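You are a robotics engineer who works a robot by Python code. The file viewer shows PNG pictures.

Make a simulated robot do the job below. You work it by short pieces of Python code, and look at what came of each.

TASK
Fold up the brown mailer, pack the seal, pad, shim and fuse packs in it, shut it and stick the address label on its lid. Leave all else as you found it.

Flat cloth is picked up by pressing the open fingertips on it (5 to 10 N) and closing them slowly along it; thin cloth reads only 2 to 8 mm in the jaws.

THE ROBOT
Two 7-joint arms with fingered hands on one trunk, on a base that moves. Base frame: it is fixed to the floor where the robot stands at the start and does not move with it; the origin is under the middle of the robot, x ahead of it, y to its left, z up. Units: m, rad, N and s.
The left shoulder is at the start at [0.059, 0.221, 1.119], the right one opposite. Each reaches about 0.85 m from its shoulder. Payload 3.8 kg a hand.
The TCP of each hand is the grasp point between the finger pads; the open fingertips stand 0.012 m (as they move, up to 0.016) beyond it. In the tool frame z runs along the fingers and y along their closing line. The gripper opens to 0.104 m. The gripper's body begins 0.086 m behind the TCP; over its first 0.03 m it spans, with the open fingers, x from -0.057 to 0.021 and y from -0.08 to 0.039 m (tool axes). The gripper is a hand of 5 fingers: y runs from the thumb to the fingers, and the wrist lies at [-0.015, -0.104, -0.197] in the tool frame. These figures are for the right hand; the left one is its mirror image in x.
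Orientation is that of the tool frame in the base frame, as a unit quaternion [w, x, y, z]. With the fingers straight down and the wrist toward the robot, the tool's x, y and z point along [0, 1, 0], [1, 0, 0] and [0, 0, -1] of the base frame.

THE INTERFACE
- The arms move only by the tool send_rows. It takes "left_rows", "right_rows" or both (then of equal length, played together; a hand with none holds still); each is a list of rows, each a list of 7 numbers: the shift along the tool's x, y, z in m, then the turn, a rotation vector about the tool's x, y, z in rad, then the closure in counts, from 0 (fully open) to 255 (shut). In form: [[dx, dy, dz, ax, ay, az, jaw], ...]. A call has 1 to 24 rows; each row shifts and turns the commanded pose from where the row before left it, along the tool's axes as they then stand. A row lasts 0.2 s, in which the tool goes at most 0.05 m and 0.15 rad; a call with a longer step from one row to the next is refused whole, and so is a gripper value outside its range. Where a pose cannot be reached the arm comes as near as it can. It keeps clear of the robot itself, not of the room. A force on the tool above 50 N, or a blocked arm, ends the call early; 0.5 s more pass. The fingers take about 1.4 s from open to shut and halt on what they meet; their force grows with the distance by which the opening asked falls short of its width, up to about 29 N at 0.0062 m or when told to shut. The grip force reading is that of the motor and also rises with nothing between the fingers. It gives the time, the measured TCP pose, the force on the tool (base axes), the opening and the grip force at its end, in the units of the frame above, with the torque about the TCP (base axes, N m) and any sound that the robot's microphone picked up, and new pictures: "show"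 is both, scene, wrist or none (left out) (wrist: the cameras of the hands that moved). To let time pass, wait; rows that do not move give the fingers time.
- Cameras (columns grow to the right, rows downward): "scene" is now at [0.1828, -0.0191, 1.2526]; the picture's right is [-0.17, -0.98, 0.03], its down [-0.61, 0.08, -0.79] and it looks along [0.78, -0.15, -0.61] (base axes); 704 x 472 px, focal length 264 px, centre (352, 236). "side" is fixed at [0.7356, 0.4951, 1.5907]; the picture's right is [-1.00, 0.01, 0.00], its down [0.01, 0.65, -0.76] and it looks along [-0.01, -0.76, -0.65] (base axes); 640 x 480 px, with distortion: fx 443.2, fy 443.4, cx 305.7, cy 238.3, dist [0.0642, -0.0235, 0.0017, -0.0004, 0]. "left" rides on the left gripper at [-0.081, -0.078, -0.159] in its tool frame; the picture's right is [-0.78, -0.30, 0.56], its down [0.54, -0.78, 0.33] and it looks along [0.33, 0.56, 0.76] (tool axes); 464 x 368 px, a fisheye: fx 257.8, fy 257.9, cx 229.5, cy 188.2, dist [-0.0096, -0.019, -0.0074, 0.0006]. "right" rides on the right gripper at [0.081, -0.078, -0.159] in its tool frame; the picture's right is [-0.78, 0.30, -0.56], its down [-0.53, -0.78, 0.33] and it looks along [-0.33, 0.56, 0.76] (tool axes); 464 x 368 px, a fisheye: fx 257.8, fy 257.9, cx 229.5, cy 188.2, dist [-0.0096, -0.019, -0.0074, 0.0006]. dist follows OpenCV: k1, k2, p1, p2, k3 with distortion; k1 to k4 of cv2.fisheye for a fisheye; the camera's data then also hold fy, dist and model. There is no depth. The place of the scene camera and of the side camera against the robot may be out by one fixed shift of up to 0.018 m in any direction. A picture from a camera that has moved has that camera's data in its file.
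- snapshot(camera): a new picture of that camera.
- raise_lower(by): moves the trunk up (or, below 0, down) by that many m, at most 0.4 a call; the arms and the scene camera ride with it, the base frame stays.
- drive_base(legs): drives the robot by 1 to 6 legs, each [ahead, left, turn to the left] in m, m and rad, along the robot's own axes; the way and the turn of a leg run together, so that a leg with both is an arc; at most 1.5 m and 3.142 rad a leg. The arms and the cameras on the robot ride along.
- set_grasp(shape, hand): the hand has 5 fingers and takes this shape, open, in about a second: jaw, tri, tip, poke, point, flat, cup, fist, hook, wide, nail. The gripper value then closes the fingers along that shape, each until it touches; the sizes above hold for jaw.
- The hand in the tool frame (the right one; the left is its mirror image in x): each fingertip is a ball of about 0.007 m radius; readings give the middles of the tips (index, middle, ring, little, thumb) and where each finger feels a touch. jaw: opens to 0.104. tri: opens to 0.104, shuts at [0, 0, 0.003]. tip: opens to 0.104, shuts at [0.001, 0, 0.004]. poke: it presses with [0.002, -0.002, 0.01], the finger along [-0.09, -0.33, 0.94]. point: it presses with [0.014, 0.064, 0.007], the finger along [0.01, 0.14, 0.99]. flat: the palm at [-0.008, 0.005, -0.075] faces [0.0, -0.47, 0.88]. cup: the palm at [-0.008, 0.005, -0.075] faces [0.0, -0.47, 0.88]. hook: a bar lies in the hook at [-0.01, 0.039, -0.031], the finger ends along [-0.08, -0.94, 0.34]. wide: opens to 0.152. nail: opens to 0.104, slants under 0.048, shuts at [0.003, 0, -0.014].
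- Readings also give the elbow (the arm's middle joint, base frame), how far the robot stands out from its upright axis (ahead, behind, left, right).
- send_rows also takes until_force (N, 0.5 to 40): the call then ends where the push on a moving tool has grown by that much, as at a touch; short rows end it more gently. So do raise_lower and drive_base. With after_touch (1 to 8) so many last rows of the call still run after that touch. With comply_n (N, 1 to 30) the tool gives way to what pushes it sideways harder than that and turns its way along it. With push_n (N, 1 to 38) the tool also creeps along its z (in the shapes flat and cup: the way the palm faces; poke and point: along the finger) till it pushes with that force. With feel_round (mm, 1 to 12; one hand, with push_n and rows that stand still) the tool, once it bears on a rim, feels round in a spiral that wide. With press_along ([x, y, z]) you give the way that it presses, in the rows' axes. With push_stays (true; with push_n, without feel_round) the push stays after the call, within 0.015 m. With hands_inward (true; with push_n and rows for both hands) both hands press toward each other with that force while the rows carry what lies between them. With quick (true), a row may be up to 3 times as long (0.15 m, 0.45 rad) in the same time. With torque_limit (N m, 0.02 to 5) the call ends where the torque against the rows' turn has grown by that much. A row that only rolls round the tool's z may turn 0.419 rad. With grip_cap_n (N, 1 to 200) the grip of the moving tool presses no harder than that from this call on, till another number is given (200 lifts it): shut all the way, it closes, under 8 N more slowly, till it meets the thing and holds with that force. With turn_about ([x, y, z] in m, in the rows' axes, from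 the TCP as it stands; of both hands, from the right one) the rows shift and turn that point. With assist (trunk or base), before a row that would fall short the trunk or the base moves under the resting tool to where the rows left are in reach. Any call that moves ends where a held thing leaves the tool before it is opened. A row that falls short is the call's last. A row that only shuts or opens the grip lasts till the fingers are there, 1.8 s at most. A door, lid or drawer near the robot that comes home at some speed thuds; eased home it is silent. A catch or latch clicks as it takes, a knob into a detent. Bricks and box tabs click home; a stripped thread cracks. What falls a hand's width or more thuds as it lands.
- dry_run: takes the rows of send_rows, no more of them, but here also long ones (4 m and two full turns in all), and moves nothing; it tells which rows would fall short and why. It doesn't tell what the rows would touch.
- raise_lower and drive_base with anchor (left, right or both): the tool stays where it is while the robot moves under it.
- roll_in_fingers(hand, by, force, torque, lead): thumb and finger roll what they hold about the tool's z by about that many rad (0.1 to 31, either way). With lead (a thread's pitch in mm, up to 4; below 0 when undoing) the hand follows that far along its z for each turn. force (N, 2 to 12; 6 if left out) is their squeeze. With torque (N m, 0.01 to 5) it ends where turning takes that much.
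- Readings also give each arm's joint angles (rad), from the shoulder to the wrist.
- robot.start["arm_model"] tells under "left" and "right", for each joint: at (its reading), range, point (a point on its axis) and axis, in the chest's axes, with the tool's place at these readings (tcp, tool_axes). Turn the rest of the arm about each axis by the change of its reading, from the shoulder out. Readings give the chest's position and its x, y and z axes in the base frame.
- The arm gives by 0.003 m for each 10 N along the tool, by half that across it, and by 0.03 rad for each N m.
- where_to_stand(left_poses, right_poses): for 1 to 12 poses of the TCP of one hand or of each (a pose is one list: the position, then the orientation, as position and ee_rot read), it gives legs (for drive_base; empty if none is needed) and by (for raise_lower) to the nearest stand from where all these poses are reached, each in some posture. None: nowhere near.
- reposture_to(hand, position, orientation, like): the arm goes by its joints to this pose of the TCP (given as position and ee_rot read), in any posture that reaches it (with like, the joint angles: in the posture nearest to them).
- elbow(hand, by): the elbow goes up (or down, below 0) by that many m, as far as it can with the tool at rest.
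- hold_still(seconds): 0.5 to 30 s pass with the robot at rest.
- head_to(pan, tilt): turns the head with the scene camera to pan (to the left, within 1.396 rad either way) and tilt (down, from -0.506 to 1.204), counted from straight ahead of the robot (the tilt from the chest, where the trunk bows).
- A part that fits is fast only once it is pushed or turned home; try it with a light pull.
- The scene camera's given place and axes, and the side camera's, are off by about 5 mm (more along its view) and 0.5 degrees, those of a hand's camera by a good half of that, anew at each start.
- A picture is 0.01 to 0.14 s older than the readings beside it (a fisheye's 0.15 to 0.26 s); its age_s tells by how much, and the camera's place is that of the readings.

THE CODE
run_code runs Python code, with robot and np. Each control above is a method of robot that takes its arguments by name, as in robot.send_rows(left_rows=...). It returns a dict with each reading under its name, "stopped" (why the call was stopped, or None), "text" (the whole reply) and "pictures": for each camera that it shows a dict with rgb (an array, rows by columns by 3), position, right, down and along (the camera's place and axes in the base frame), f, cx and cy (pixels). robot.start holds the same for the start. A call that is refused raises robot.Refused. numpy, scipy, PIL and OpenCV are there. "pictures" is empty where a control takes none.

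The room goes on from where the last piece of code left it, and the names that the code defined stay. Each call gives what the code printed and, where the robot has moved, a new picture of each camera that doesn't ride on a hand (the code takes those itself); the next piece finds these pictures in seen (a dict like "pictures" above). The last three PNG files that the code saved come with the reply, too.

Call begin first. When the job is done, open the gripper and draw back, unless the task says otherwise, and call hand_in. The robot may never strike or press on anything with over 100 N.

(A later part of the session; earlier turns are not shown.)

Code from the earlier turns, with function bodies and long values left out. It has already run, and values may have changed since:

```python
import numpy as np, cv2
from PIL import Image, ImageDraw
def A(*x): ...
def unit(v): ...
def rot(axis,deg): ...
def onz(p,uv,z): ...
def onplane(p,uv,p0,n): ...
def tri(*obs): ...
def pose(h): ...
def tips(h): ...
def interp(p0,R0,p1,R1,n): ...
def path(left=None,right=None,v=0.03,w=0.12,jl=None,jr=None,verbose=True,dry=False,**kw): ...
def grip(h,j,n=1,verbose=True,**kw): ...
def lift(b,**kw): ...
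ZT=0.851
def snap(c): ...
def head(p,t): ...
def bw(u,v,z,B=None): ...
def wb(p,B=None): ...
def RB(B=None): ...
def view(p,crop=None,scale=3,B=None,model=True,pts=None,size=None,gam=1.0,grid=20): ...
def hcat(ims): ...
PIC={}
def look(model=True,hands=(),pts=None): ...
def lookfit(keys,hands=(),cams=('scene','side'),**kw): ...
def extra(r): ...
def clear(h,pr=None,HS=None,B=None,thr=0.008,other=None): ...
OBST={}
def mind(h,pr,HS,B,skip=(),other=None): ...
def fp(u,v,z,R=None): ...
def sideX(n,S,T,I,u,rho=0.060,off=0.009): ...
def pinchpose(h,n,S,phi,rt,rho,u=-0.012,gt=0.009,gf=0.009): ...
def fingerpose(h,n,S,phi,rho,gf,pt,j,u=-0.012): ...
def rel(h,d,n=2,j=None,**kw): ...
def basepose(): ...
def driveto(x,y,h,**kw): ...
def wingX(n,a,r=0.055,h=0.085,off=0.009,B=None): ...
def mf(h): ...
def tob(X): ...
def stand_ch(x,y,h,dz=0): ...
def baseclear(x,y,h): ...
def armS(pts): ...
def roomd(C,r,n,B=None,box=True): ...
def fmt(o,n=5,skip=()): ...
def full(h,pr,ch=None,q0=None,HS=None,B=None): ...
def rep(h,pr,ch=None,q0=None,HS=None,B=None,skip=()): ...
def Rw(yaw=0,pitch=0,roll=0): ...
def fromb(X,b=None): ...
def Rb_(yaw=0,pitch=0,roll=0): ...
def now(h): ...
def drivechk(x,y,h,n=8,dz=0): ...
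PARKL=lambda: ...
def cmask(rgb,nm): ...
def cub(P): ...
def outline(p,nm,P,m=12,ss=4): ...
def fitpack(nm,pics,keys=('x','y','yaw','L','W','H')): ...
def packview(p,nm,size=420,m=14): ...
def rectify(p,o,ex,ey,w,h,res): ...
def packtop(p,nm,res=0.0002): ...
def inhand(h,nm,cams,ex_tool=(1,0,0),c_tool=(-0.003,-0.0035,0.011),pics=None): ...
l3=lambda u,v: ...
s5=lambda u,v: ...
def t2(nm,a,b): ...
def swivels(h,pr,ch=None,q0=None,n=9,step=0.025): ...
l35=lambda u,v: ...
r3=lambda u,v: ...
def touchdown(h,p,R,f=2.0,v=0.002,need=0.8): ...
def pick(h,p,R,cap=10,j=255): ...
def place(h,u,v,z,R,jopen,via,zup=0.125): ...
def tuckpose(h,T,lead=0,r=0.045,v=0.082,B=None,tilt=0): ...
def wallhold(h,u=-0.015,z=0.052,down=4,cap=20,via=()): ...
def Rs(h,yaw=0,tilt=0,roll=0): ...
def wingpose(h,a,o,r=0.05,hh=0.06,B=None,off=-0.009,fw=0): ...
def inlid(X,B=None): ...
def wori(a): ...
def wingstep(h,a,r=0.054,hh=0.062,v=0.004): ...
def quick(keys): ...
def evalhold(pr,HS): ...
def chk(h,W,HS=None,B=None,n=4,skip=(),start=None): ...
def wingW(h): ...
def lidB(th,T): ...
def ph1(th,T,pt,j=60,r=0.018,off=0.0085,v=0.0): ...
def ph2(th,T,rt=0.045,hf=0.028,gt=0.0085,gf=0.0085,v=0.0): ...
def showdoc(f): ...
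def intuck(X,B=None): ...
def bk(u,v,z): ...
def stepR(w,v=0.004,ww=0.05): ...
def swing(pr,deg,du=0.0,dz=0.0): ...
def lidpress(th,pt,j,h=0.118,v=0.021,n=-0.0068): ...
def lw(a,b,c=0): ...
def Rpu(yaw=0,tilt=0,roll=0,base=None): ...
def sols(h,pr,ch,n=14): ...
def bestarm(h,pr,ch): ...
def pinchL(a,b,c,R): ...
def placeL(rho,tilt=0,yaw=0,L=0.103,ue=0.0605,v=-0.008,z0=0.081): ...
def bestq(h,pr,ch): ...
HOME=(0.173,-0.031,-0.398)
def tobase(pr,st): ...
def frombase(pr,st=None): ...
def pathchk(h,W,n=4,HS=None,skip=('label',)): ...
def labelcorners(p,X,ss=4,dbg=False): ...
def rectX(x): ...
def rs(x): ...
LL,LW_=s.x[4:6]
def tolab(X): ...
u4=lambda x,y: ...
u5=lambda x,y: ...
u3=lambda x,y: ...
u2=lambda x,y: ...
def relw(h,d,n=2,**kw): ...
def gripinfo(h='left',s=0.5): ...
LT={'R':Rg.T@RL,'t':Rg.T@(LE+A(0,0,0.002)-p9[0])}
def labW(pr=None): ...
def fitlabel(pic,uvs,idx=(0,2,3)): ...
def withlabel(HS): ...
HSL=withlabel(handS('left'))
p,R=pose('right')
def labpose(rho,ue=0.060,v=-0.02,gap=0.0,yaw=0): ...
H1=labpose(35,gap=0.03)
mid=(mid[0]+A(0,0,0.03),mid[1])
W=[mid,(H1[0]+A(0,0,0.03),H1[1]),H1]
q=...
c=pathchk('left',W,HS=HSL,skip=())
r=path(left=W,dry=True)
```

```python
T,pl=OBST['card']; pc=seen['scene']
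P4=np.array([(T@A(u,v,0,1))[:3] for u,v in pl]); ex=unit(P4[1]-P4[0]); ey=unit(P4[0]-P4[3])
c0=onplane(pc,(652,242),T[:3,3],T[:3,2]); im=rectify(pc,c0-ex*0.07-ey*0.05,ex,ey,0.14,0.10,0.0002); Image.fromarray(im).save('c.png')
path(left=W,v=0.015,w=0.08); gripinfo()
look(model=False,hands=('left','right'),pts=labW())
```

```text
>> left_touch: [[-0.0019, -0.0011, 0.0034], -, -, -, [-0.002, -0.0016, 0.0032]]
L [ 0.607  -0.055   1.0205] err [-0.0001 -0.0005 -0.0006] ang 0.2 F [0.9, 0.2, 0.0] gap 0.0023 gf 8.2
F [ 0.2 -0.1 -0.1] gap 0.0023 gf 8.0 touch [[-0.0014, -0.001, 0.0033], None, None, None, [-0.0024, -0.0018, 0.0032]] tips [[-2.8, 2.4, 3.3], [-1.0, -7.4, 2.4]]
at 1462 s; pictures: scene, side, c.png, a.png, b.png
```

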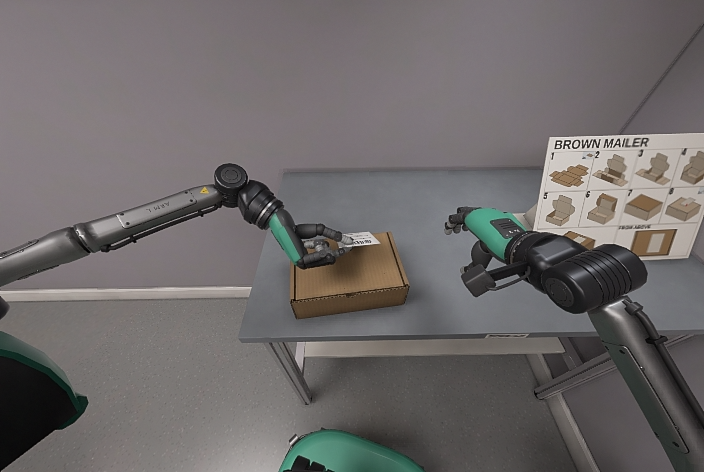

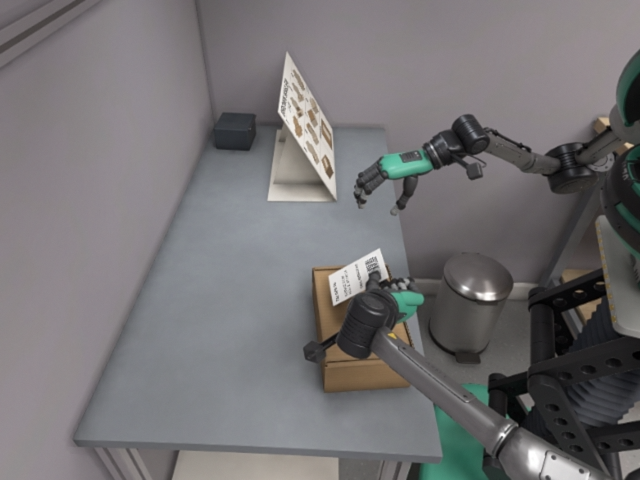

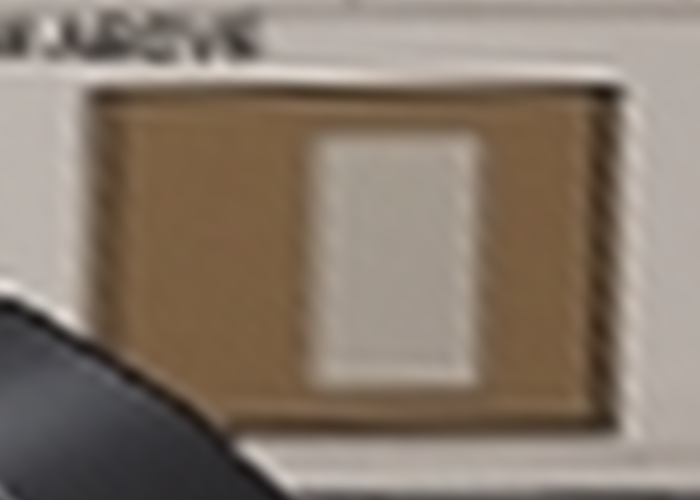

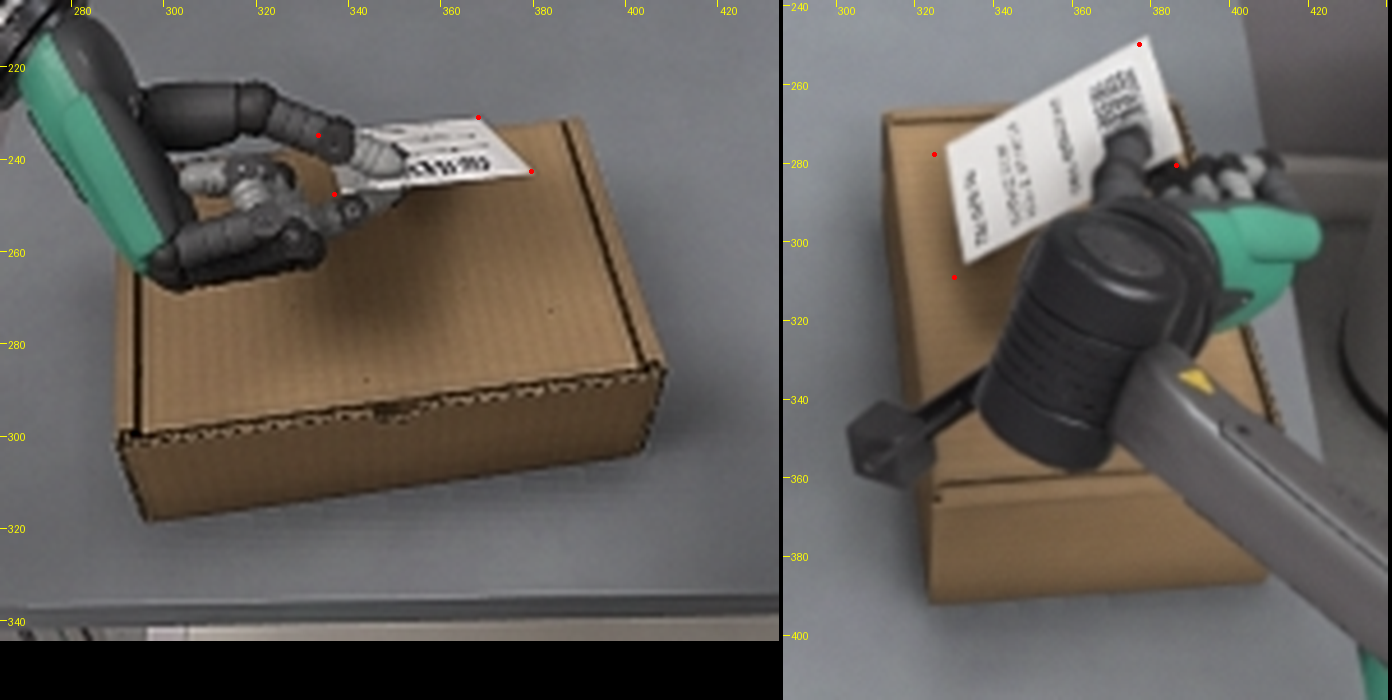

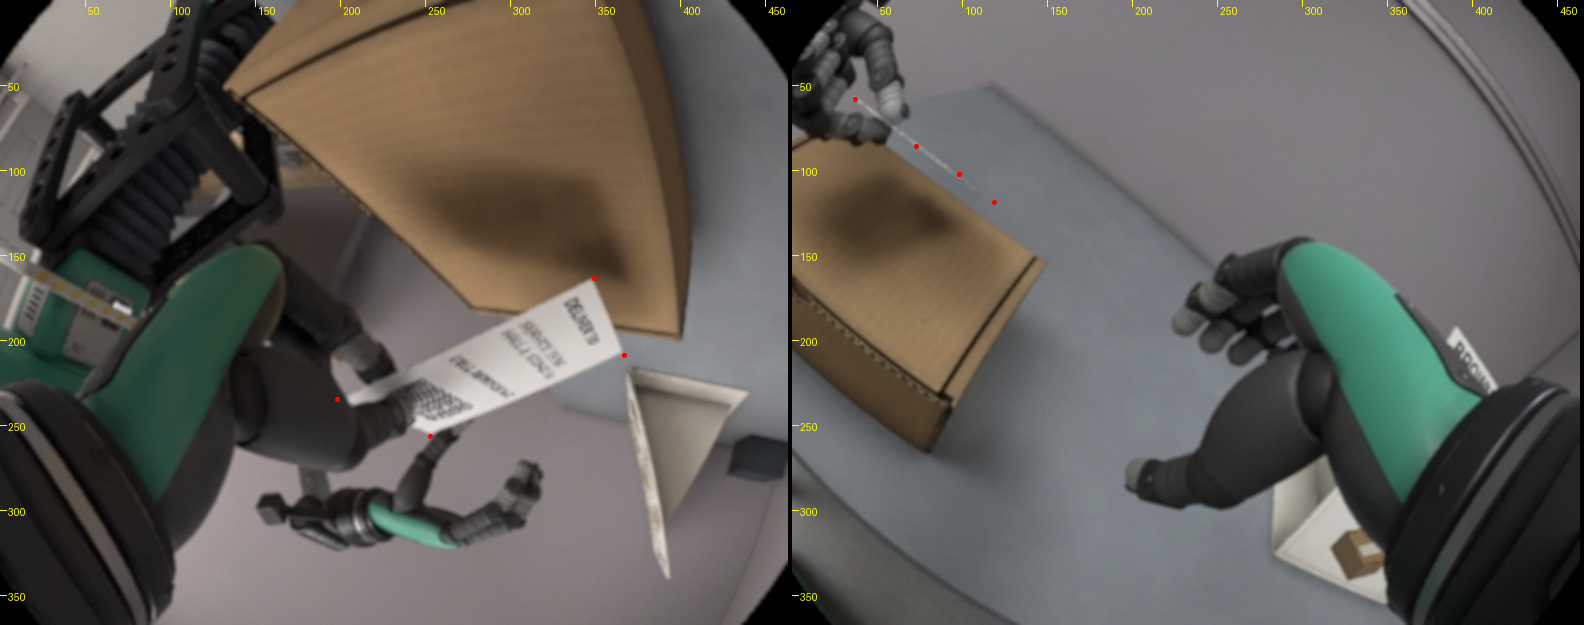

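```python
H2=labpose(35,ue=0.060,v=-0.018,gap=0.010)
path(left=[H2],v=0.006); gripinfo()
for c in ('scene','side','left','right'): PIC[c]=snap(c)
X=labW(); print([wb(x).round(4) for x in X])
LIDC=A([bw(u,v,0.080) for u,v in ((0.079,-0.12),(0.079,0.12),(-0.079,0.12),(-0.079,-0.12))])
Image.fromarray(hcat([view(PIC['side'],crop=(305,245,400,325),scale=9,model=False,pts=np.vstack([X,LIDC]),grid=10),view(PIC['left'],crop=(300,90,420,230),scale=5,model=False,pts=np.vstack([X,LIDC]),grid=10)])).save('a.png')
Image.fromarray(hcat([view(PIC['scene'],crop=(320,220,410,280),scale=9,model=False,pts=np.vstack([X,LIDC]),grid=10),view(PIC['right'],crop=(10,50,170,200),scale=4.5,model=False,pts=np.vstack([X,LIDC]),grid=10)])).save('b.png')
```

```text
>> left_touch: [[-0.002, -0.0006, 0.0032], -, -, -, [-0.0025, -0.0024, 0.0034]]
L [ 0.6054 -0.0533  1.0012] err [-0.0016 -0.0008  0.0001] ang 0.3 F [0.2, 0.2, 0.1] gap 0.0023 gf 8.0
F [ 0.1  0.  -0.1] gap 0.0023 gf 8.2 touch [[-0.0015, -0.0008, 0.0026], None, None, None, [-0.0016, -0.0022, 0.0036]] tips [[-2.8, 2.4, 3.3], [-1.0, -7.4, 2.4]]
[array([-0.0359, -0.058 ,  0.1584]), array([-0.0363,  0.0207,  0.1585]), array([0.0591, 0.0212, 0.0914]), array([ 0.0594, -0.0575,  0.0914])]
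at 1463 s; pictures: scene, side, a.png, b.png
```

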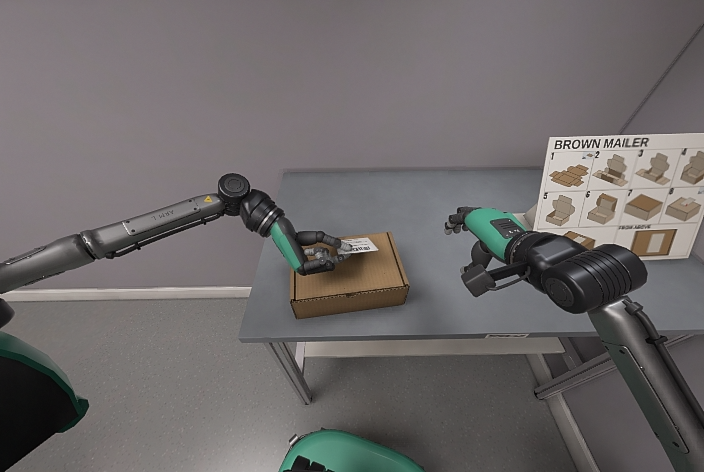

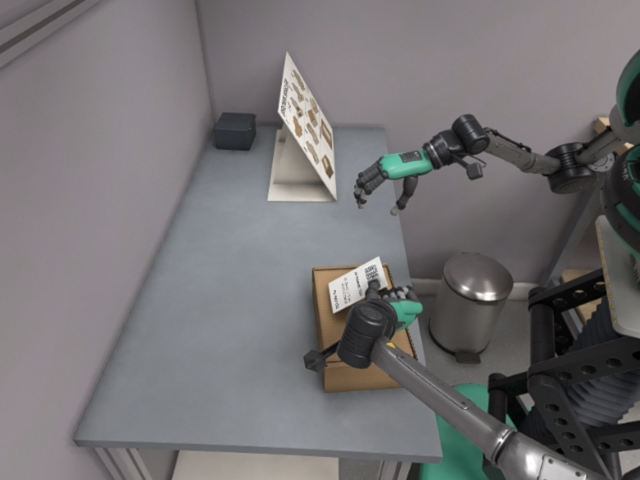

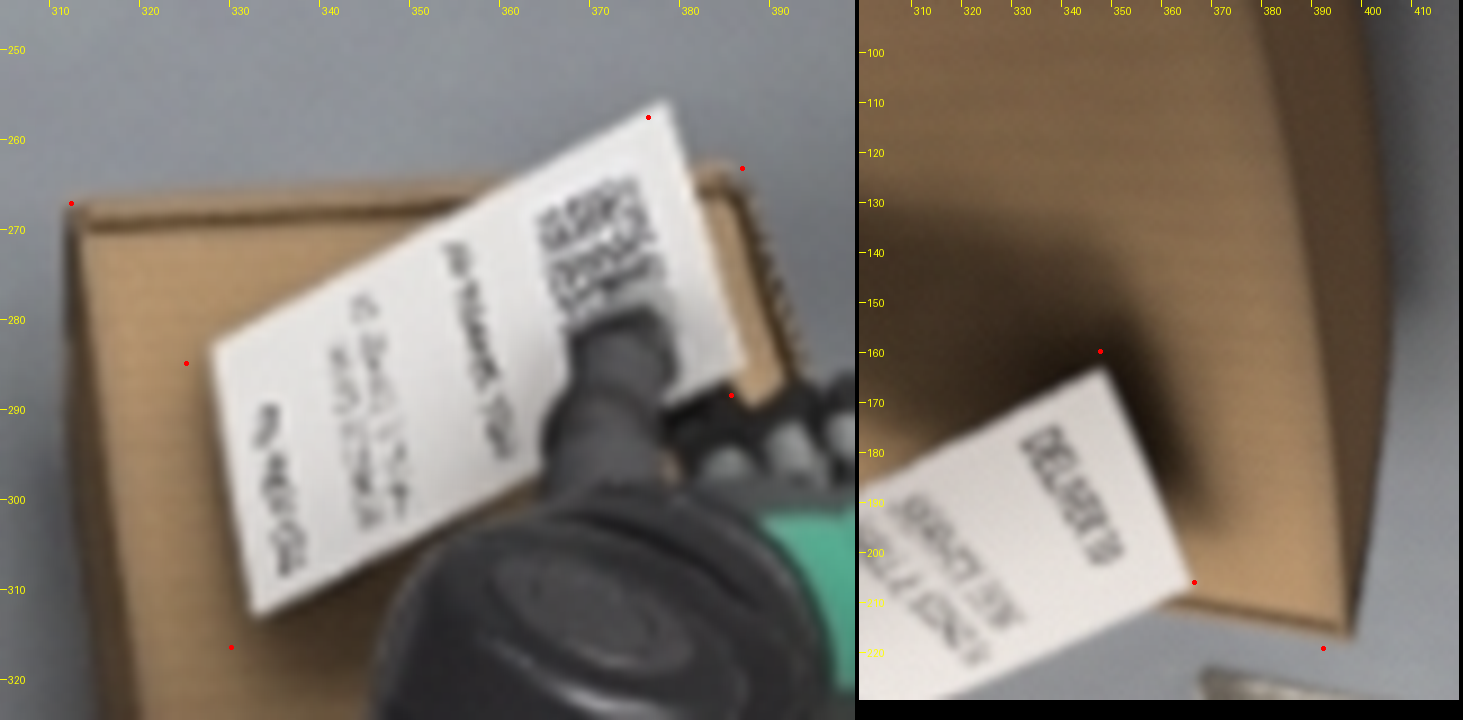

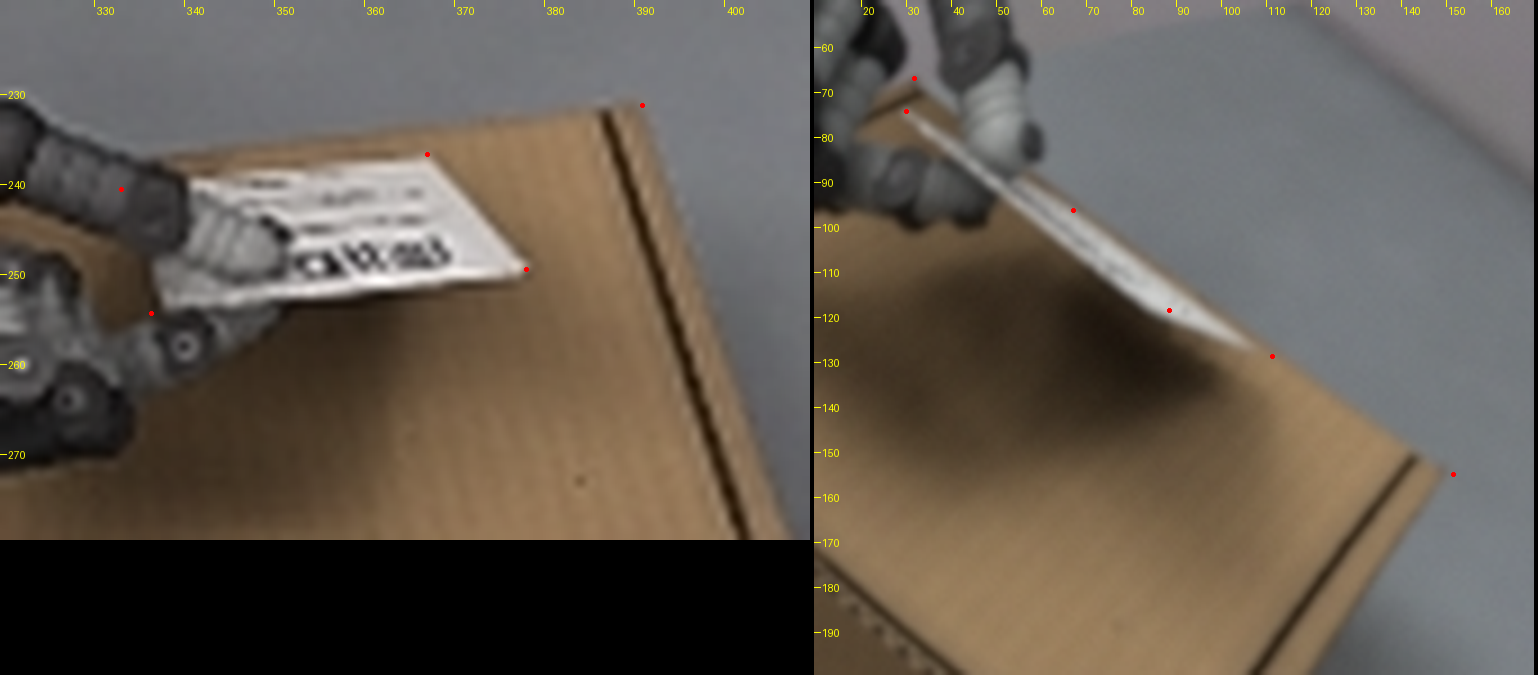

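```python
sd=lambda x,y:(305+x/9-0.5,245+y/9-0.5); sn=lambda x,y:(320+x/9-0.5,220+y/9-0.5); rr_=lambda x,y:(10+(x-814)/4.5-0.5,50+y/4.5-0.5)
for nm,obs in (('farR',[('side',sd(210,343)),('scene',sn(430,156)),('right',rr_(1262,352))]),('nearR',[('side',sd(668,97)),('scene',sn(530,276))]),('nearL',[('side',sd(747,368)),('scene',sn(165,308))]),('boxBR',[('side',sd(66,203)),('scene',sn(642,106)),('right',rr_(1447,470))])):
    Xx,e=tri(*[(PIC[k],uv) for k,uv in obs]); print(nm,wb(Xx).round(4),e)
for z in (0.088,0.092,0.096): print(z,wb(onz(PIC['side'],sd(254,620),ZT+z)).round(4),wb(onz(PIC['side'],sd(210,343),ZT+z)).round(4))
```

```text
farR [ 0.0537 -0.0568  0.0966] [0.0013, 0.0004, 0.0017]
nearR [-0.0402 -0.0582  0.1626] [0.0011, 0.0011]
nearL [-0.0392  0.0181  0.1634] [0.0, 0.0]
boxBR [ 0.0794 -0.1191  0.0802] [0.0012, 0.0011, 0.0016]
0.088 [0.0531 0.0117 0.088 ] [ 0.0531 -0.0664  0.088 ]
0.092 [0.0537 0.0149 0.092 ] [ 0.0537 -0.0626  0.092 ]
0.096 [0.0542 0.0182 0.096 ] [ 0.0542 -0.0589  0.096 ]
at 1463 s; pictures: none, as the robot has not moved
```

```python
def farcorner(p):
    g=p['rgb'][150:225,320:385].astype(float); m=(g.min(2)>135)&(np.abs(g[...,0]-g[...,2])<35); ys,xs=np.nonzero(m)
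    i=np.argmin(ys-0.3*xs); j=np.argmax(xs+0.2*ys); return (xs[i]+320,ys[i]+150),(xs[j]+320,ys[j]+150)
print(farcorner(PIC['left']))
p0,R0=pose('left')
for dz in (-0.010,-0.014,-0.017,-0.020):
    r=path(left=[(p0+RB()@A(0.005,0.001,dz),R0)],v=0.003,verbose=False); gripinfo(); PIC['left']=snap('left'); print(dz,wb(pose('left')[0]).round(4),farcorner(PIC['left']),[l for l in r['text'].split('\n') if 'heard' in l])
    if farcorner(PIC['left'])[0][1]>=166: break
for c in ('scene','side','right'): PIC[c]=snap(c)
Image.fromarray(hcat([view(PIC['side'],crop=(305,245,400,325),scale=9,model=False,grid=10),view(PIC['left'],crop=(300,90,420,230),scale=5,model=False,pts=labW(),grid=10)])).save('a.png')
Image.fromarray(hcat([view(PIC['scene'],crop=(320,220,410,280),scale=9,model=False,grid=10),view(PIC['right'],crop=(10,50,170,200),scale=4.5,model=False,grid=10)])).save('b.png')
```

```text
((np.int64(348), np.int64(165)), (np.int64(384), np.int64(224)))
F [ 0.3 -0.1 -0.2] gap 0.0023 gf 7.9 touch [[-0.0014, -0.0014, 0.0033], None, None, None, [-0.0018, -0.0023, 0.0026]] tips [[-2.8, 2.4, 3.3], [-1.0, -7.4, 2.4]]
-0.01 [-0.0212  0.0031  0.1399] ((np.int64(348), np.int64(165)), (np.int64(365), np.int64(224))) []
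F [ 0.1 -0.1 -0.1] gap 0.0023 gf 7.9 touch [[-0.0016, -0.0013, 0.0032], None, None, None, [-0.0025, -0.0024, 0.0026]] tips [[-2.8, 2.4, 3.3], [-1.0, -7.4, 2.4]]
-0.014 [-0.0226  0.0038  0.1368] ((np.int64(347), np.int64(165)), (np.int64(365), np.int64(206))) []
F [0.4 0.1 0.3] gap 0.0023 gf 8.3 touch [[-0.0018, -0.0008, 0.0023], None, None, None, [-0.0023, -0.0019, 0.0029]] tips [[-2.8, 2.4, 3.3], [-1.0, -7.4, 2.4]]
-0.017 [-0.0227  0.0036  0.1368] ((np.int64(348), np.int64(167)), (np.int64(365), np.int64(209))) []
at 1467 s; pictures: scene, side, a.png, b.png
```

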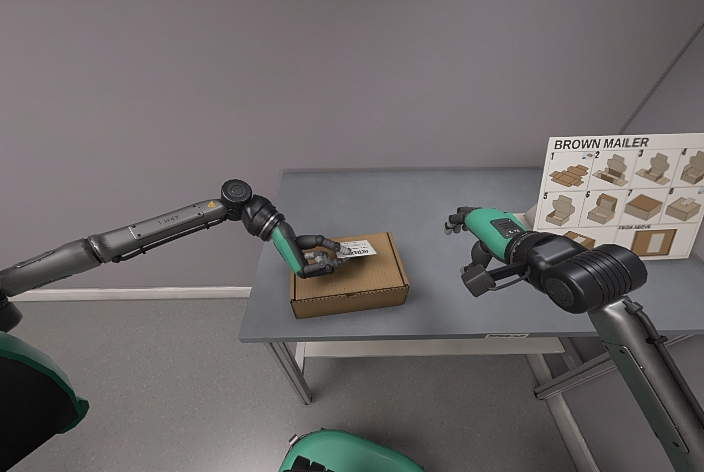

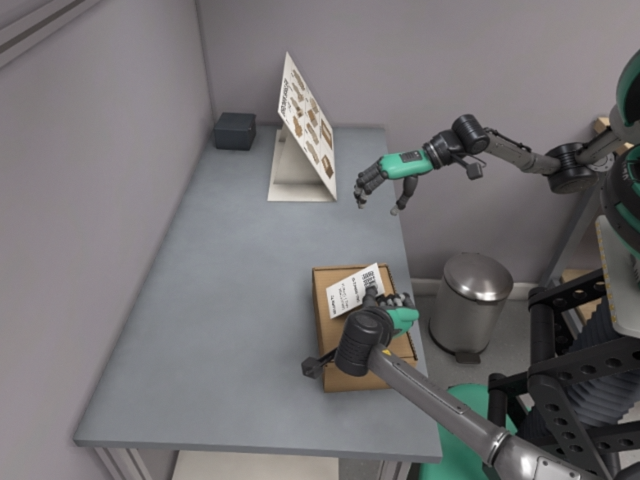

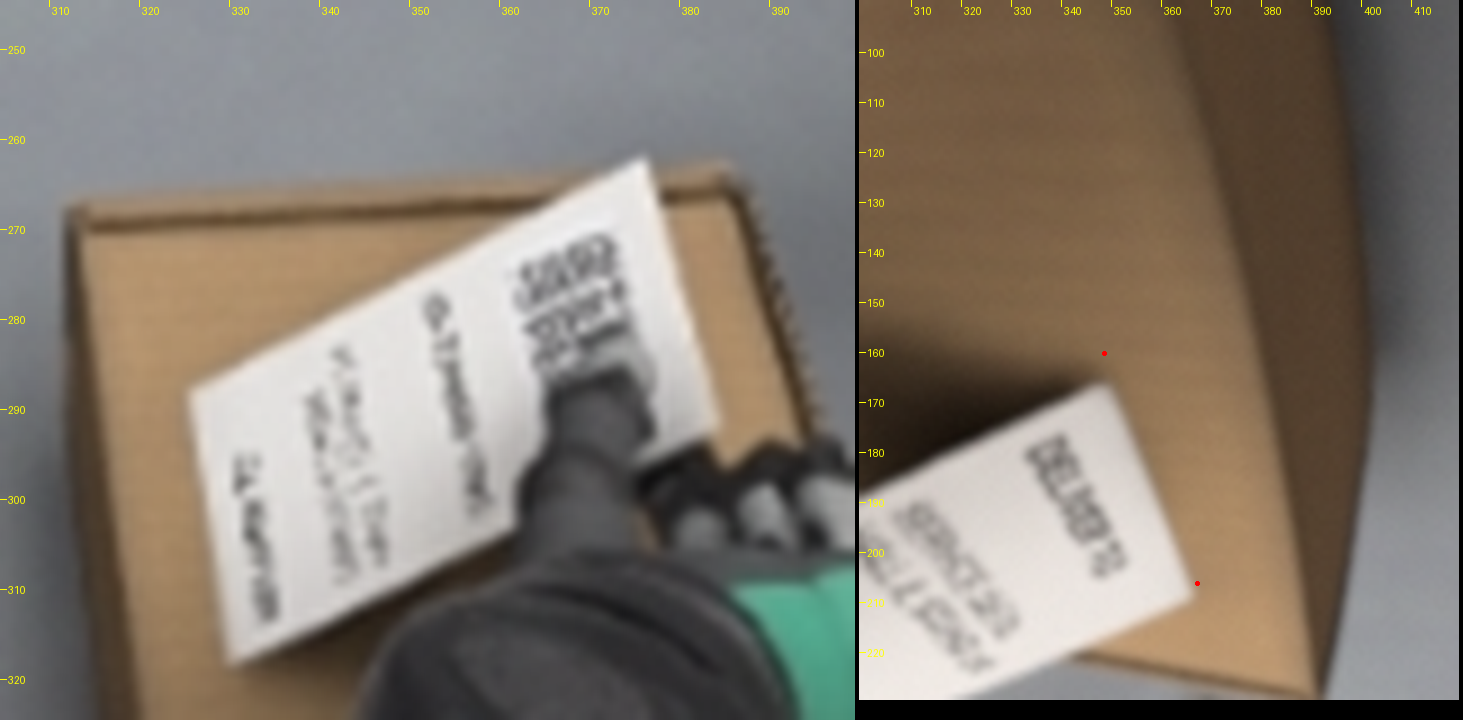

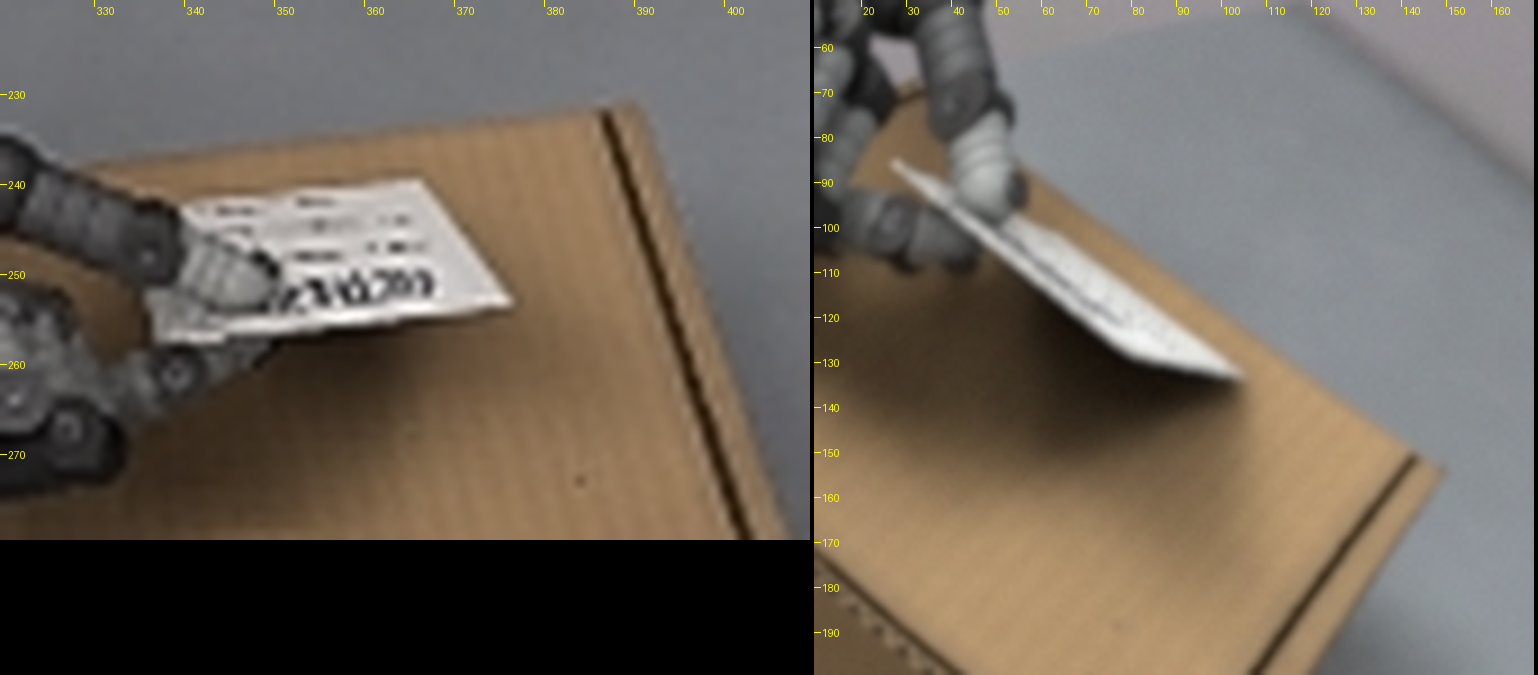

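```python
def faredge():
    p=PIC['side']; g=p['rgb'][255:335,312:400].astype(float); g=cv2.resize(g,None,fx=4,fy=4,interpolation=cv2.INTER_CUBIC)
    m=((g[...,2]>165)&(np.abs(g[...,0]-g[...,2])<40)&(g.min(2)>170)); ys,xs=np.nonzero(m)
    i=np.argmin(xs+0.35*ys); j=np.argmin(xs-1.2*ys)
    return [wb(onz(p,(312+(xs[k]+.5)/4-.5,255+(ys[k]+.5)/4-.5),ZT+0.080))[:2].round(4) for k in (i,j)]
def shots():
    for c in ('scene','side','left','right'): PIC[c]=snap(c)
    Image.fromarray(hcat([view(PIC['side'],crop=(305,245,420,345),scale=7,model=False,grid=10),view(PIC['left'],crop=(170,90,420,290),scale=3.4,model=False,grid=20)])).save('a.png')
    Image.fromarray(hcat([view(PIC['scene'],crop=(300,220,415,310),scale=7,model=False,grid=10),view(PIC['right'],crop=(0,50,170,220),scale=4,model=False,grid=10)])).save('b.png')
    print('far edge',faredge())
print(faredge())
r=grip('left',232,n=5,verbose=False); extra(r); gripinfo(); shots()
```

```text
[array([ 0.0571, -0.0592]), array([0.0564, 0.0132])]
  >> left_mean force: [0.25, 0.04, 0.02]
  >> right_mean force: [-0.01, 0.08, -0.32]
F [ 0.1 -0.  -0.1] gap 0.0079 gf 0.1 touch None tips [[-1.2, 11.5, 4.6], [0.0, -11.8, 4.1]]
far edge [array([ 0.0554, -0.0604]), array([0.0568, 0.0125])]
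at 1469 s; pictures: scene, side, a.png, b.png
```

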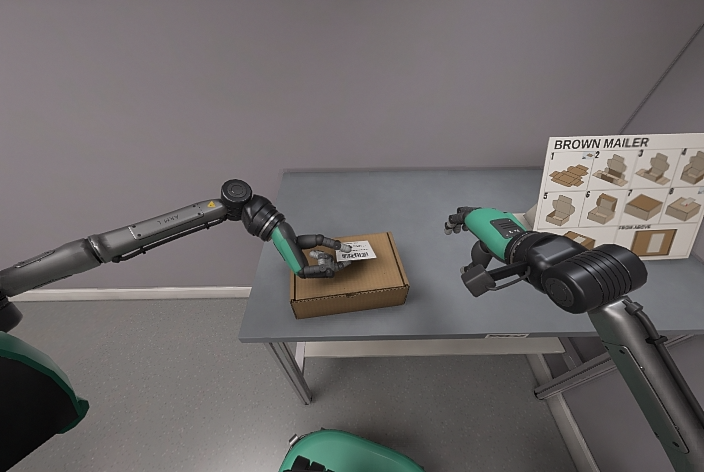

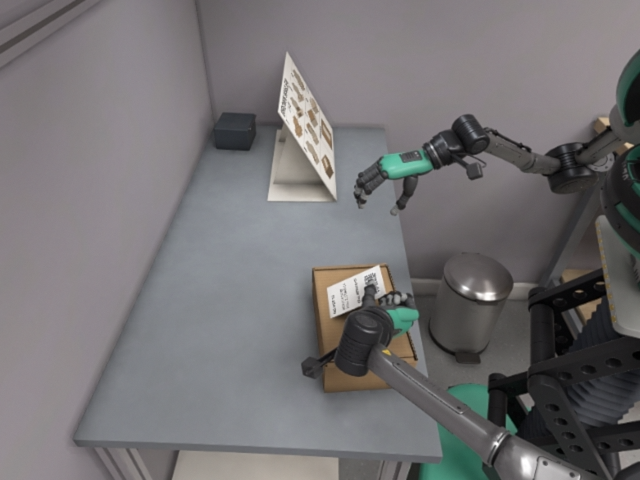

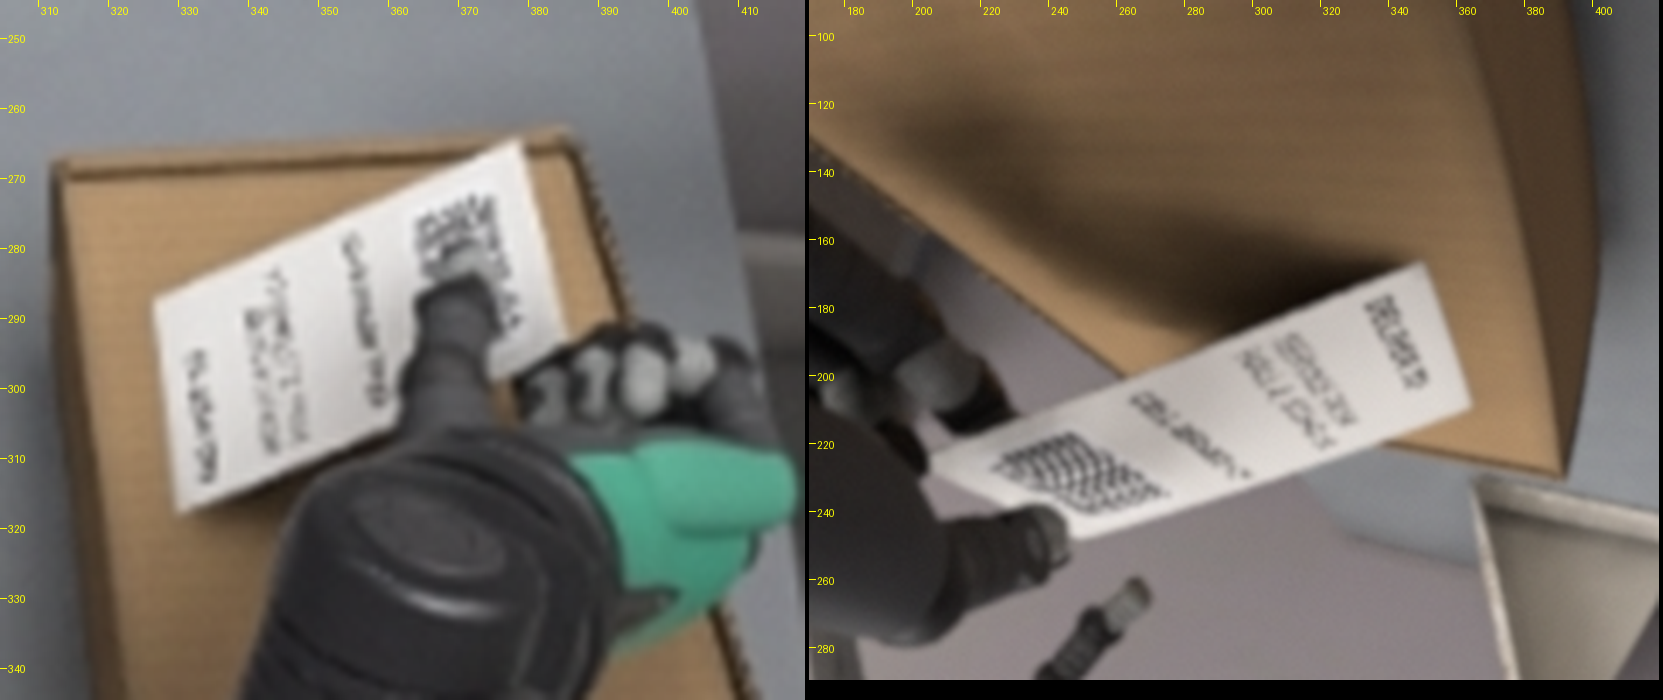

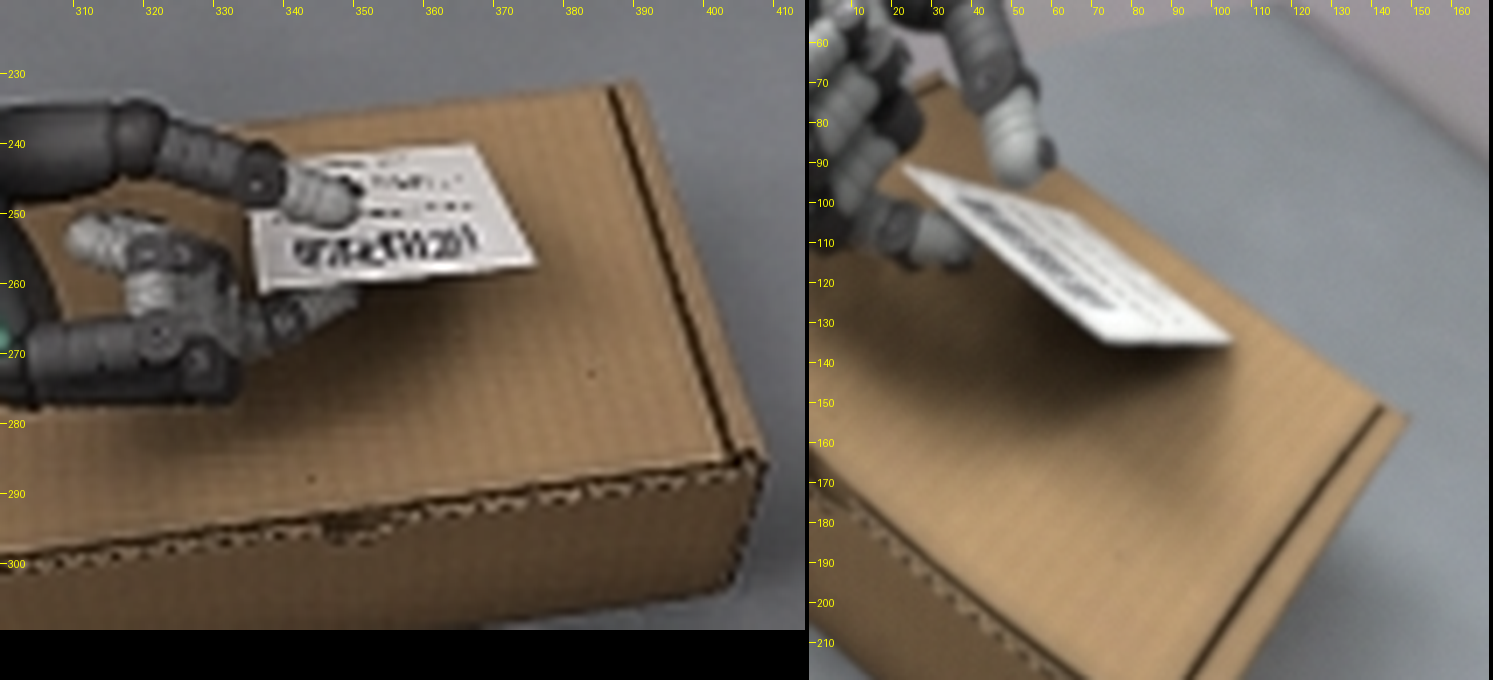

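```python
print(wb(tips('left')[0]))
rel('left',(-0.0043,0,0.0035),n=3); print(wb(tips('left')[0])); shots()
```

```text
[-0.03    0.0001  0.1273]
tcp [-0.0276  0.0045  0.1394] F [-0.2  0.3 -0.1] gap 0.0079 gf 0.1 None []
[-0.0348  0.001   0.1299]
far edge [array([ 0.0555, -0.0598]), array([0.0568, 0.0125])]
at 1471 s; pictures: scene, side, a.png, b.png
```

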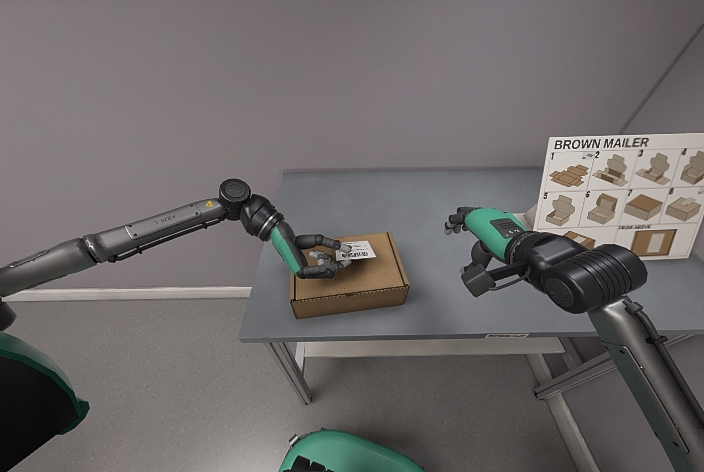

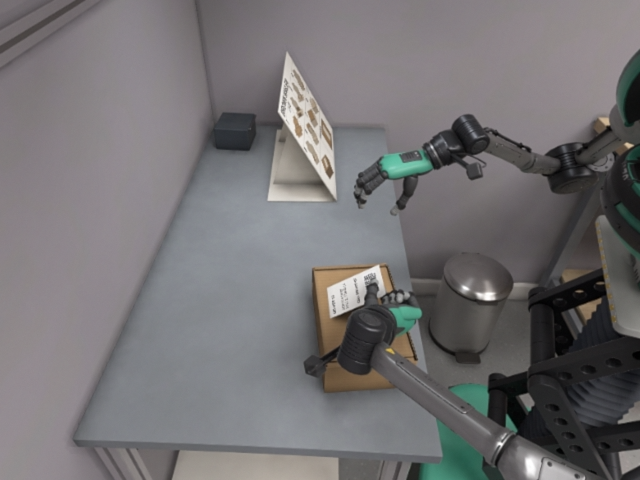

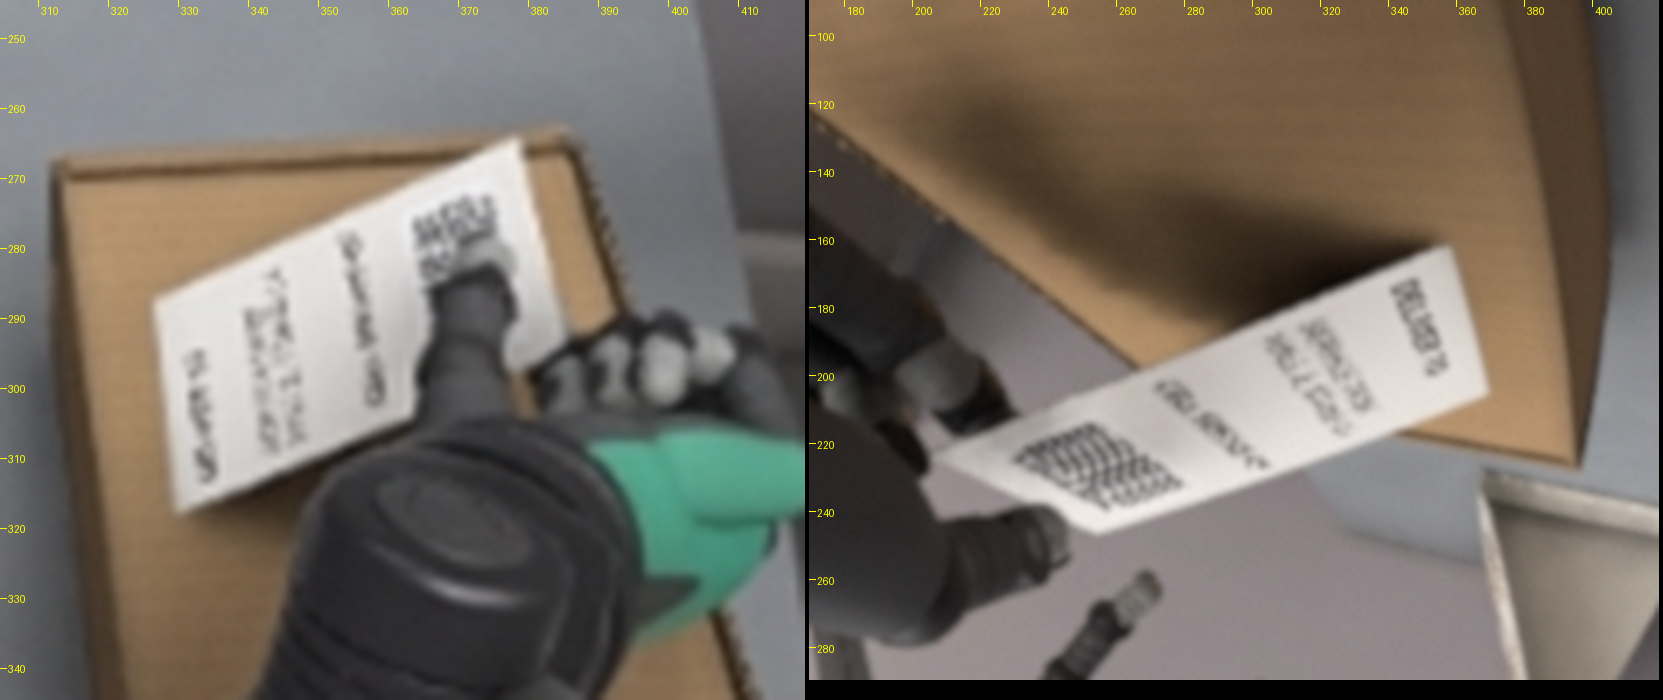

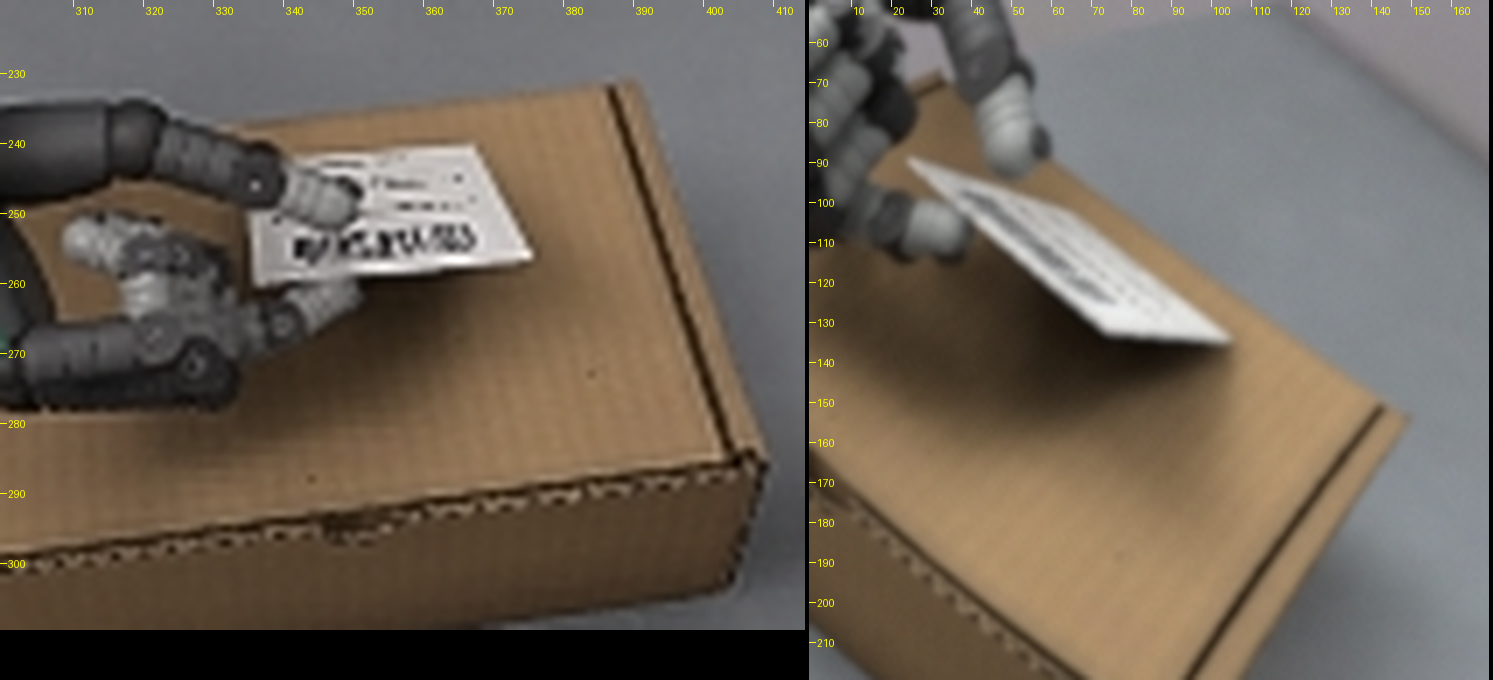

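```python
rel('left',(-0.005,0,0.002),n=3); PIC['side']=snap('side'); print(faredge())
rel('left',(-0.006,0,0.0),n=3); PIC['side']=snap('side'); print(faredge())
print(wb(tips('left')[0])); shots()
```

```text
tcp [-0.0327  0.0047  0.142 ] F [0.2 0.  0.1] gap 0.0079 gf 0.1 None []
[array([ 0.055 , -0.0597]), array([0.0577, 0.0125])]
tcp [-0.0392  0.0052  0.1416] F [0.2 0.1 0. ] gap 0.0079 gf 0.0 None []
[array([ 0.0581, -0.0593]), array([0.0664, 0.0142])]
[-0.0465  0.0018  0.1321]
far edge [array([ 0.0581, -0.0593]), array([0.0664, 0.0142])]
at 1473 s; pictures: scene, side, a.png, b.png
```

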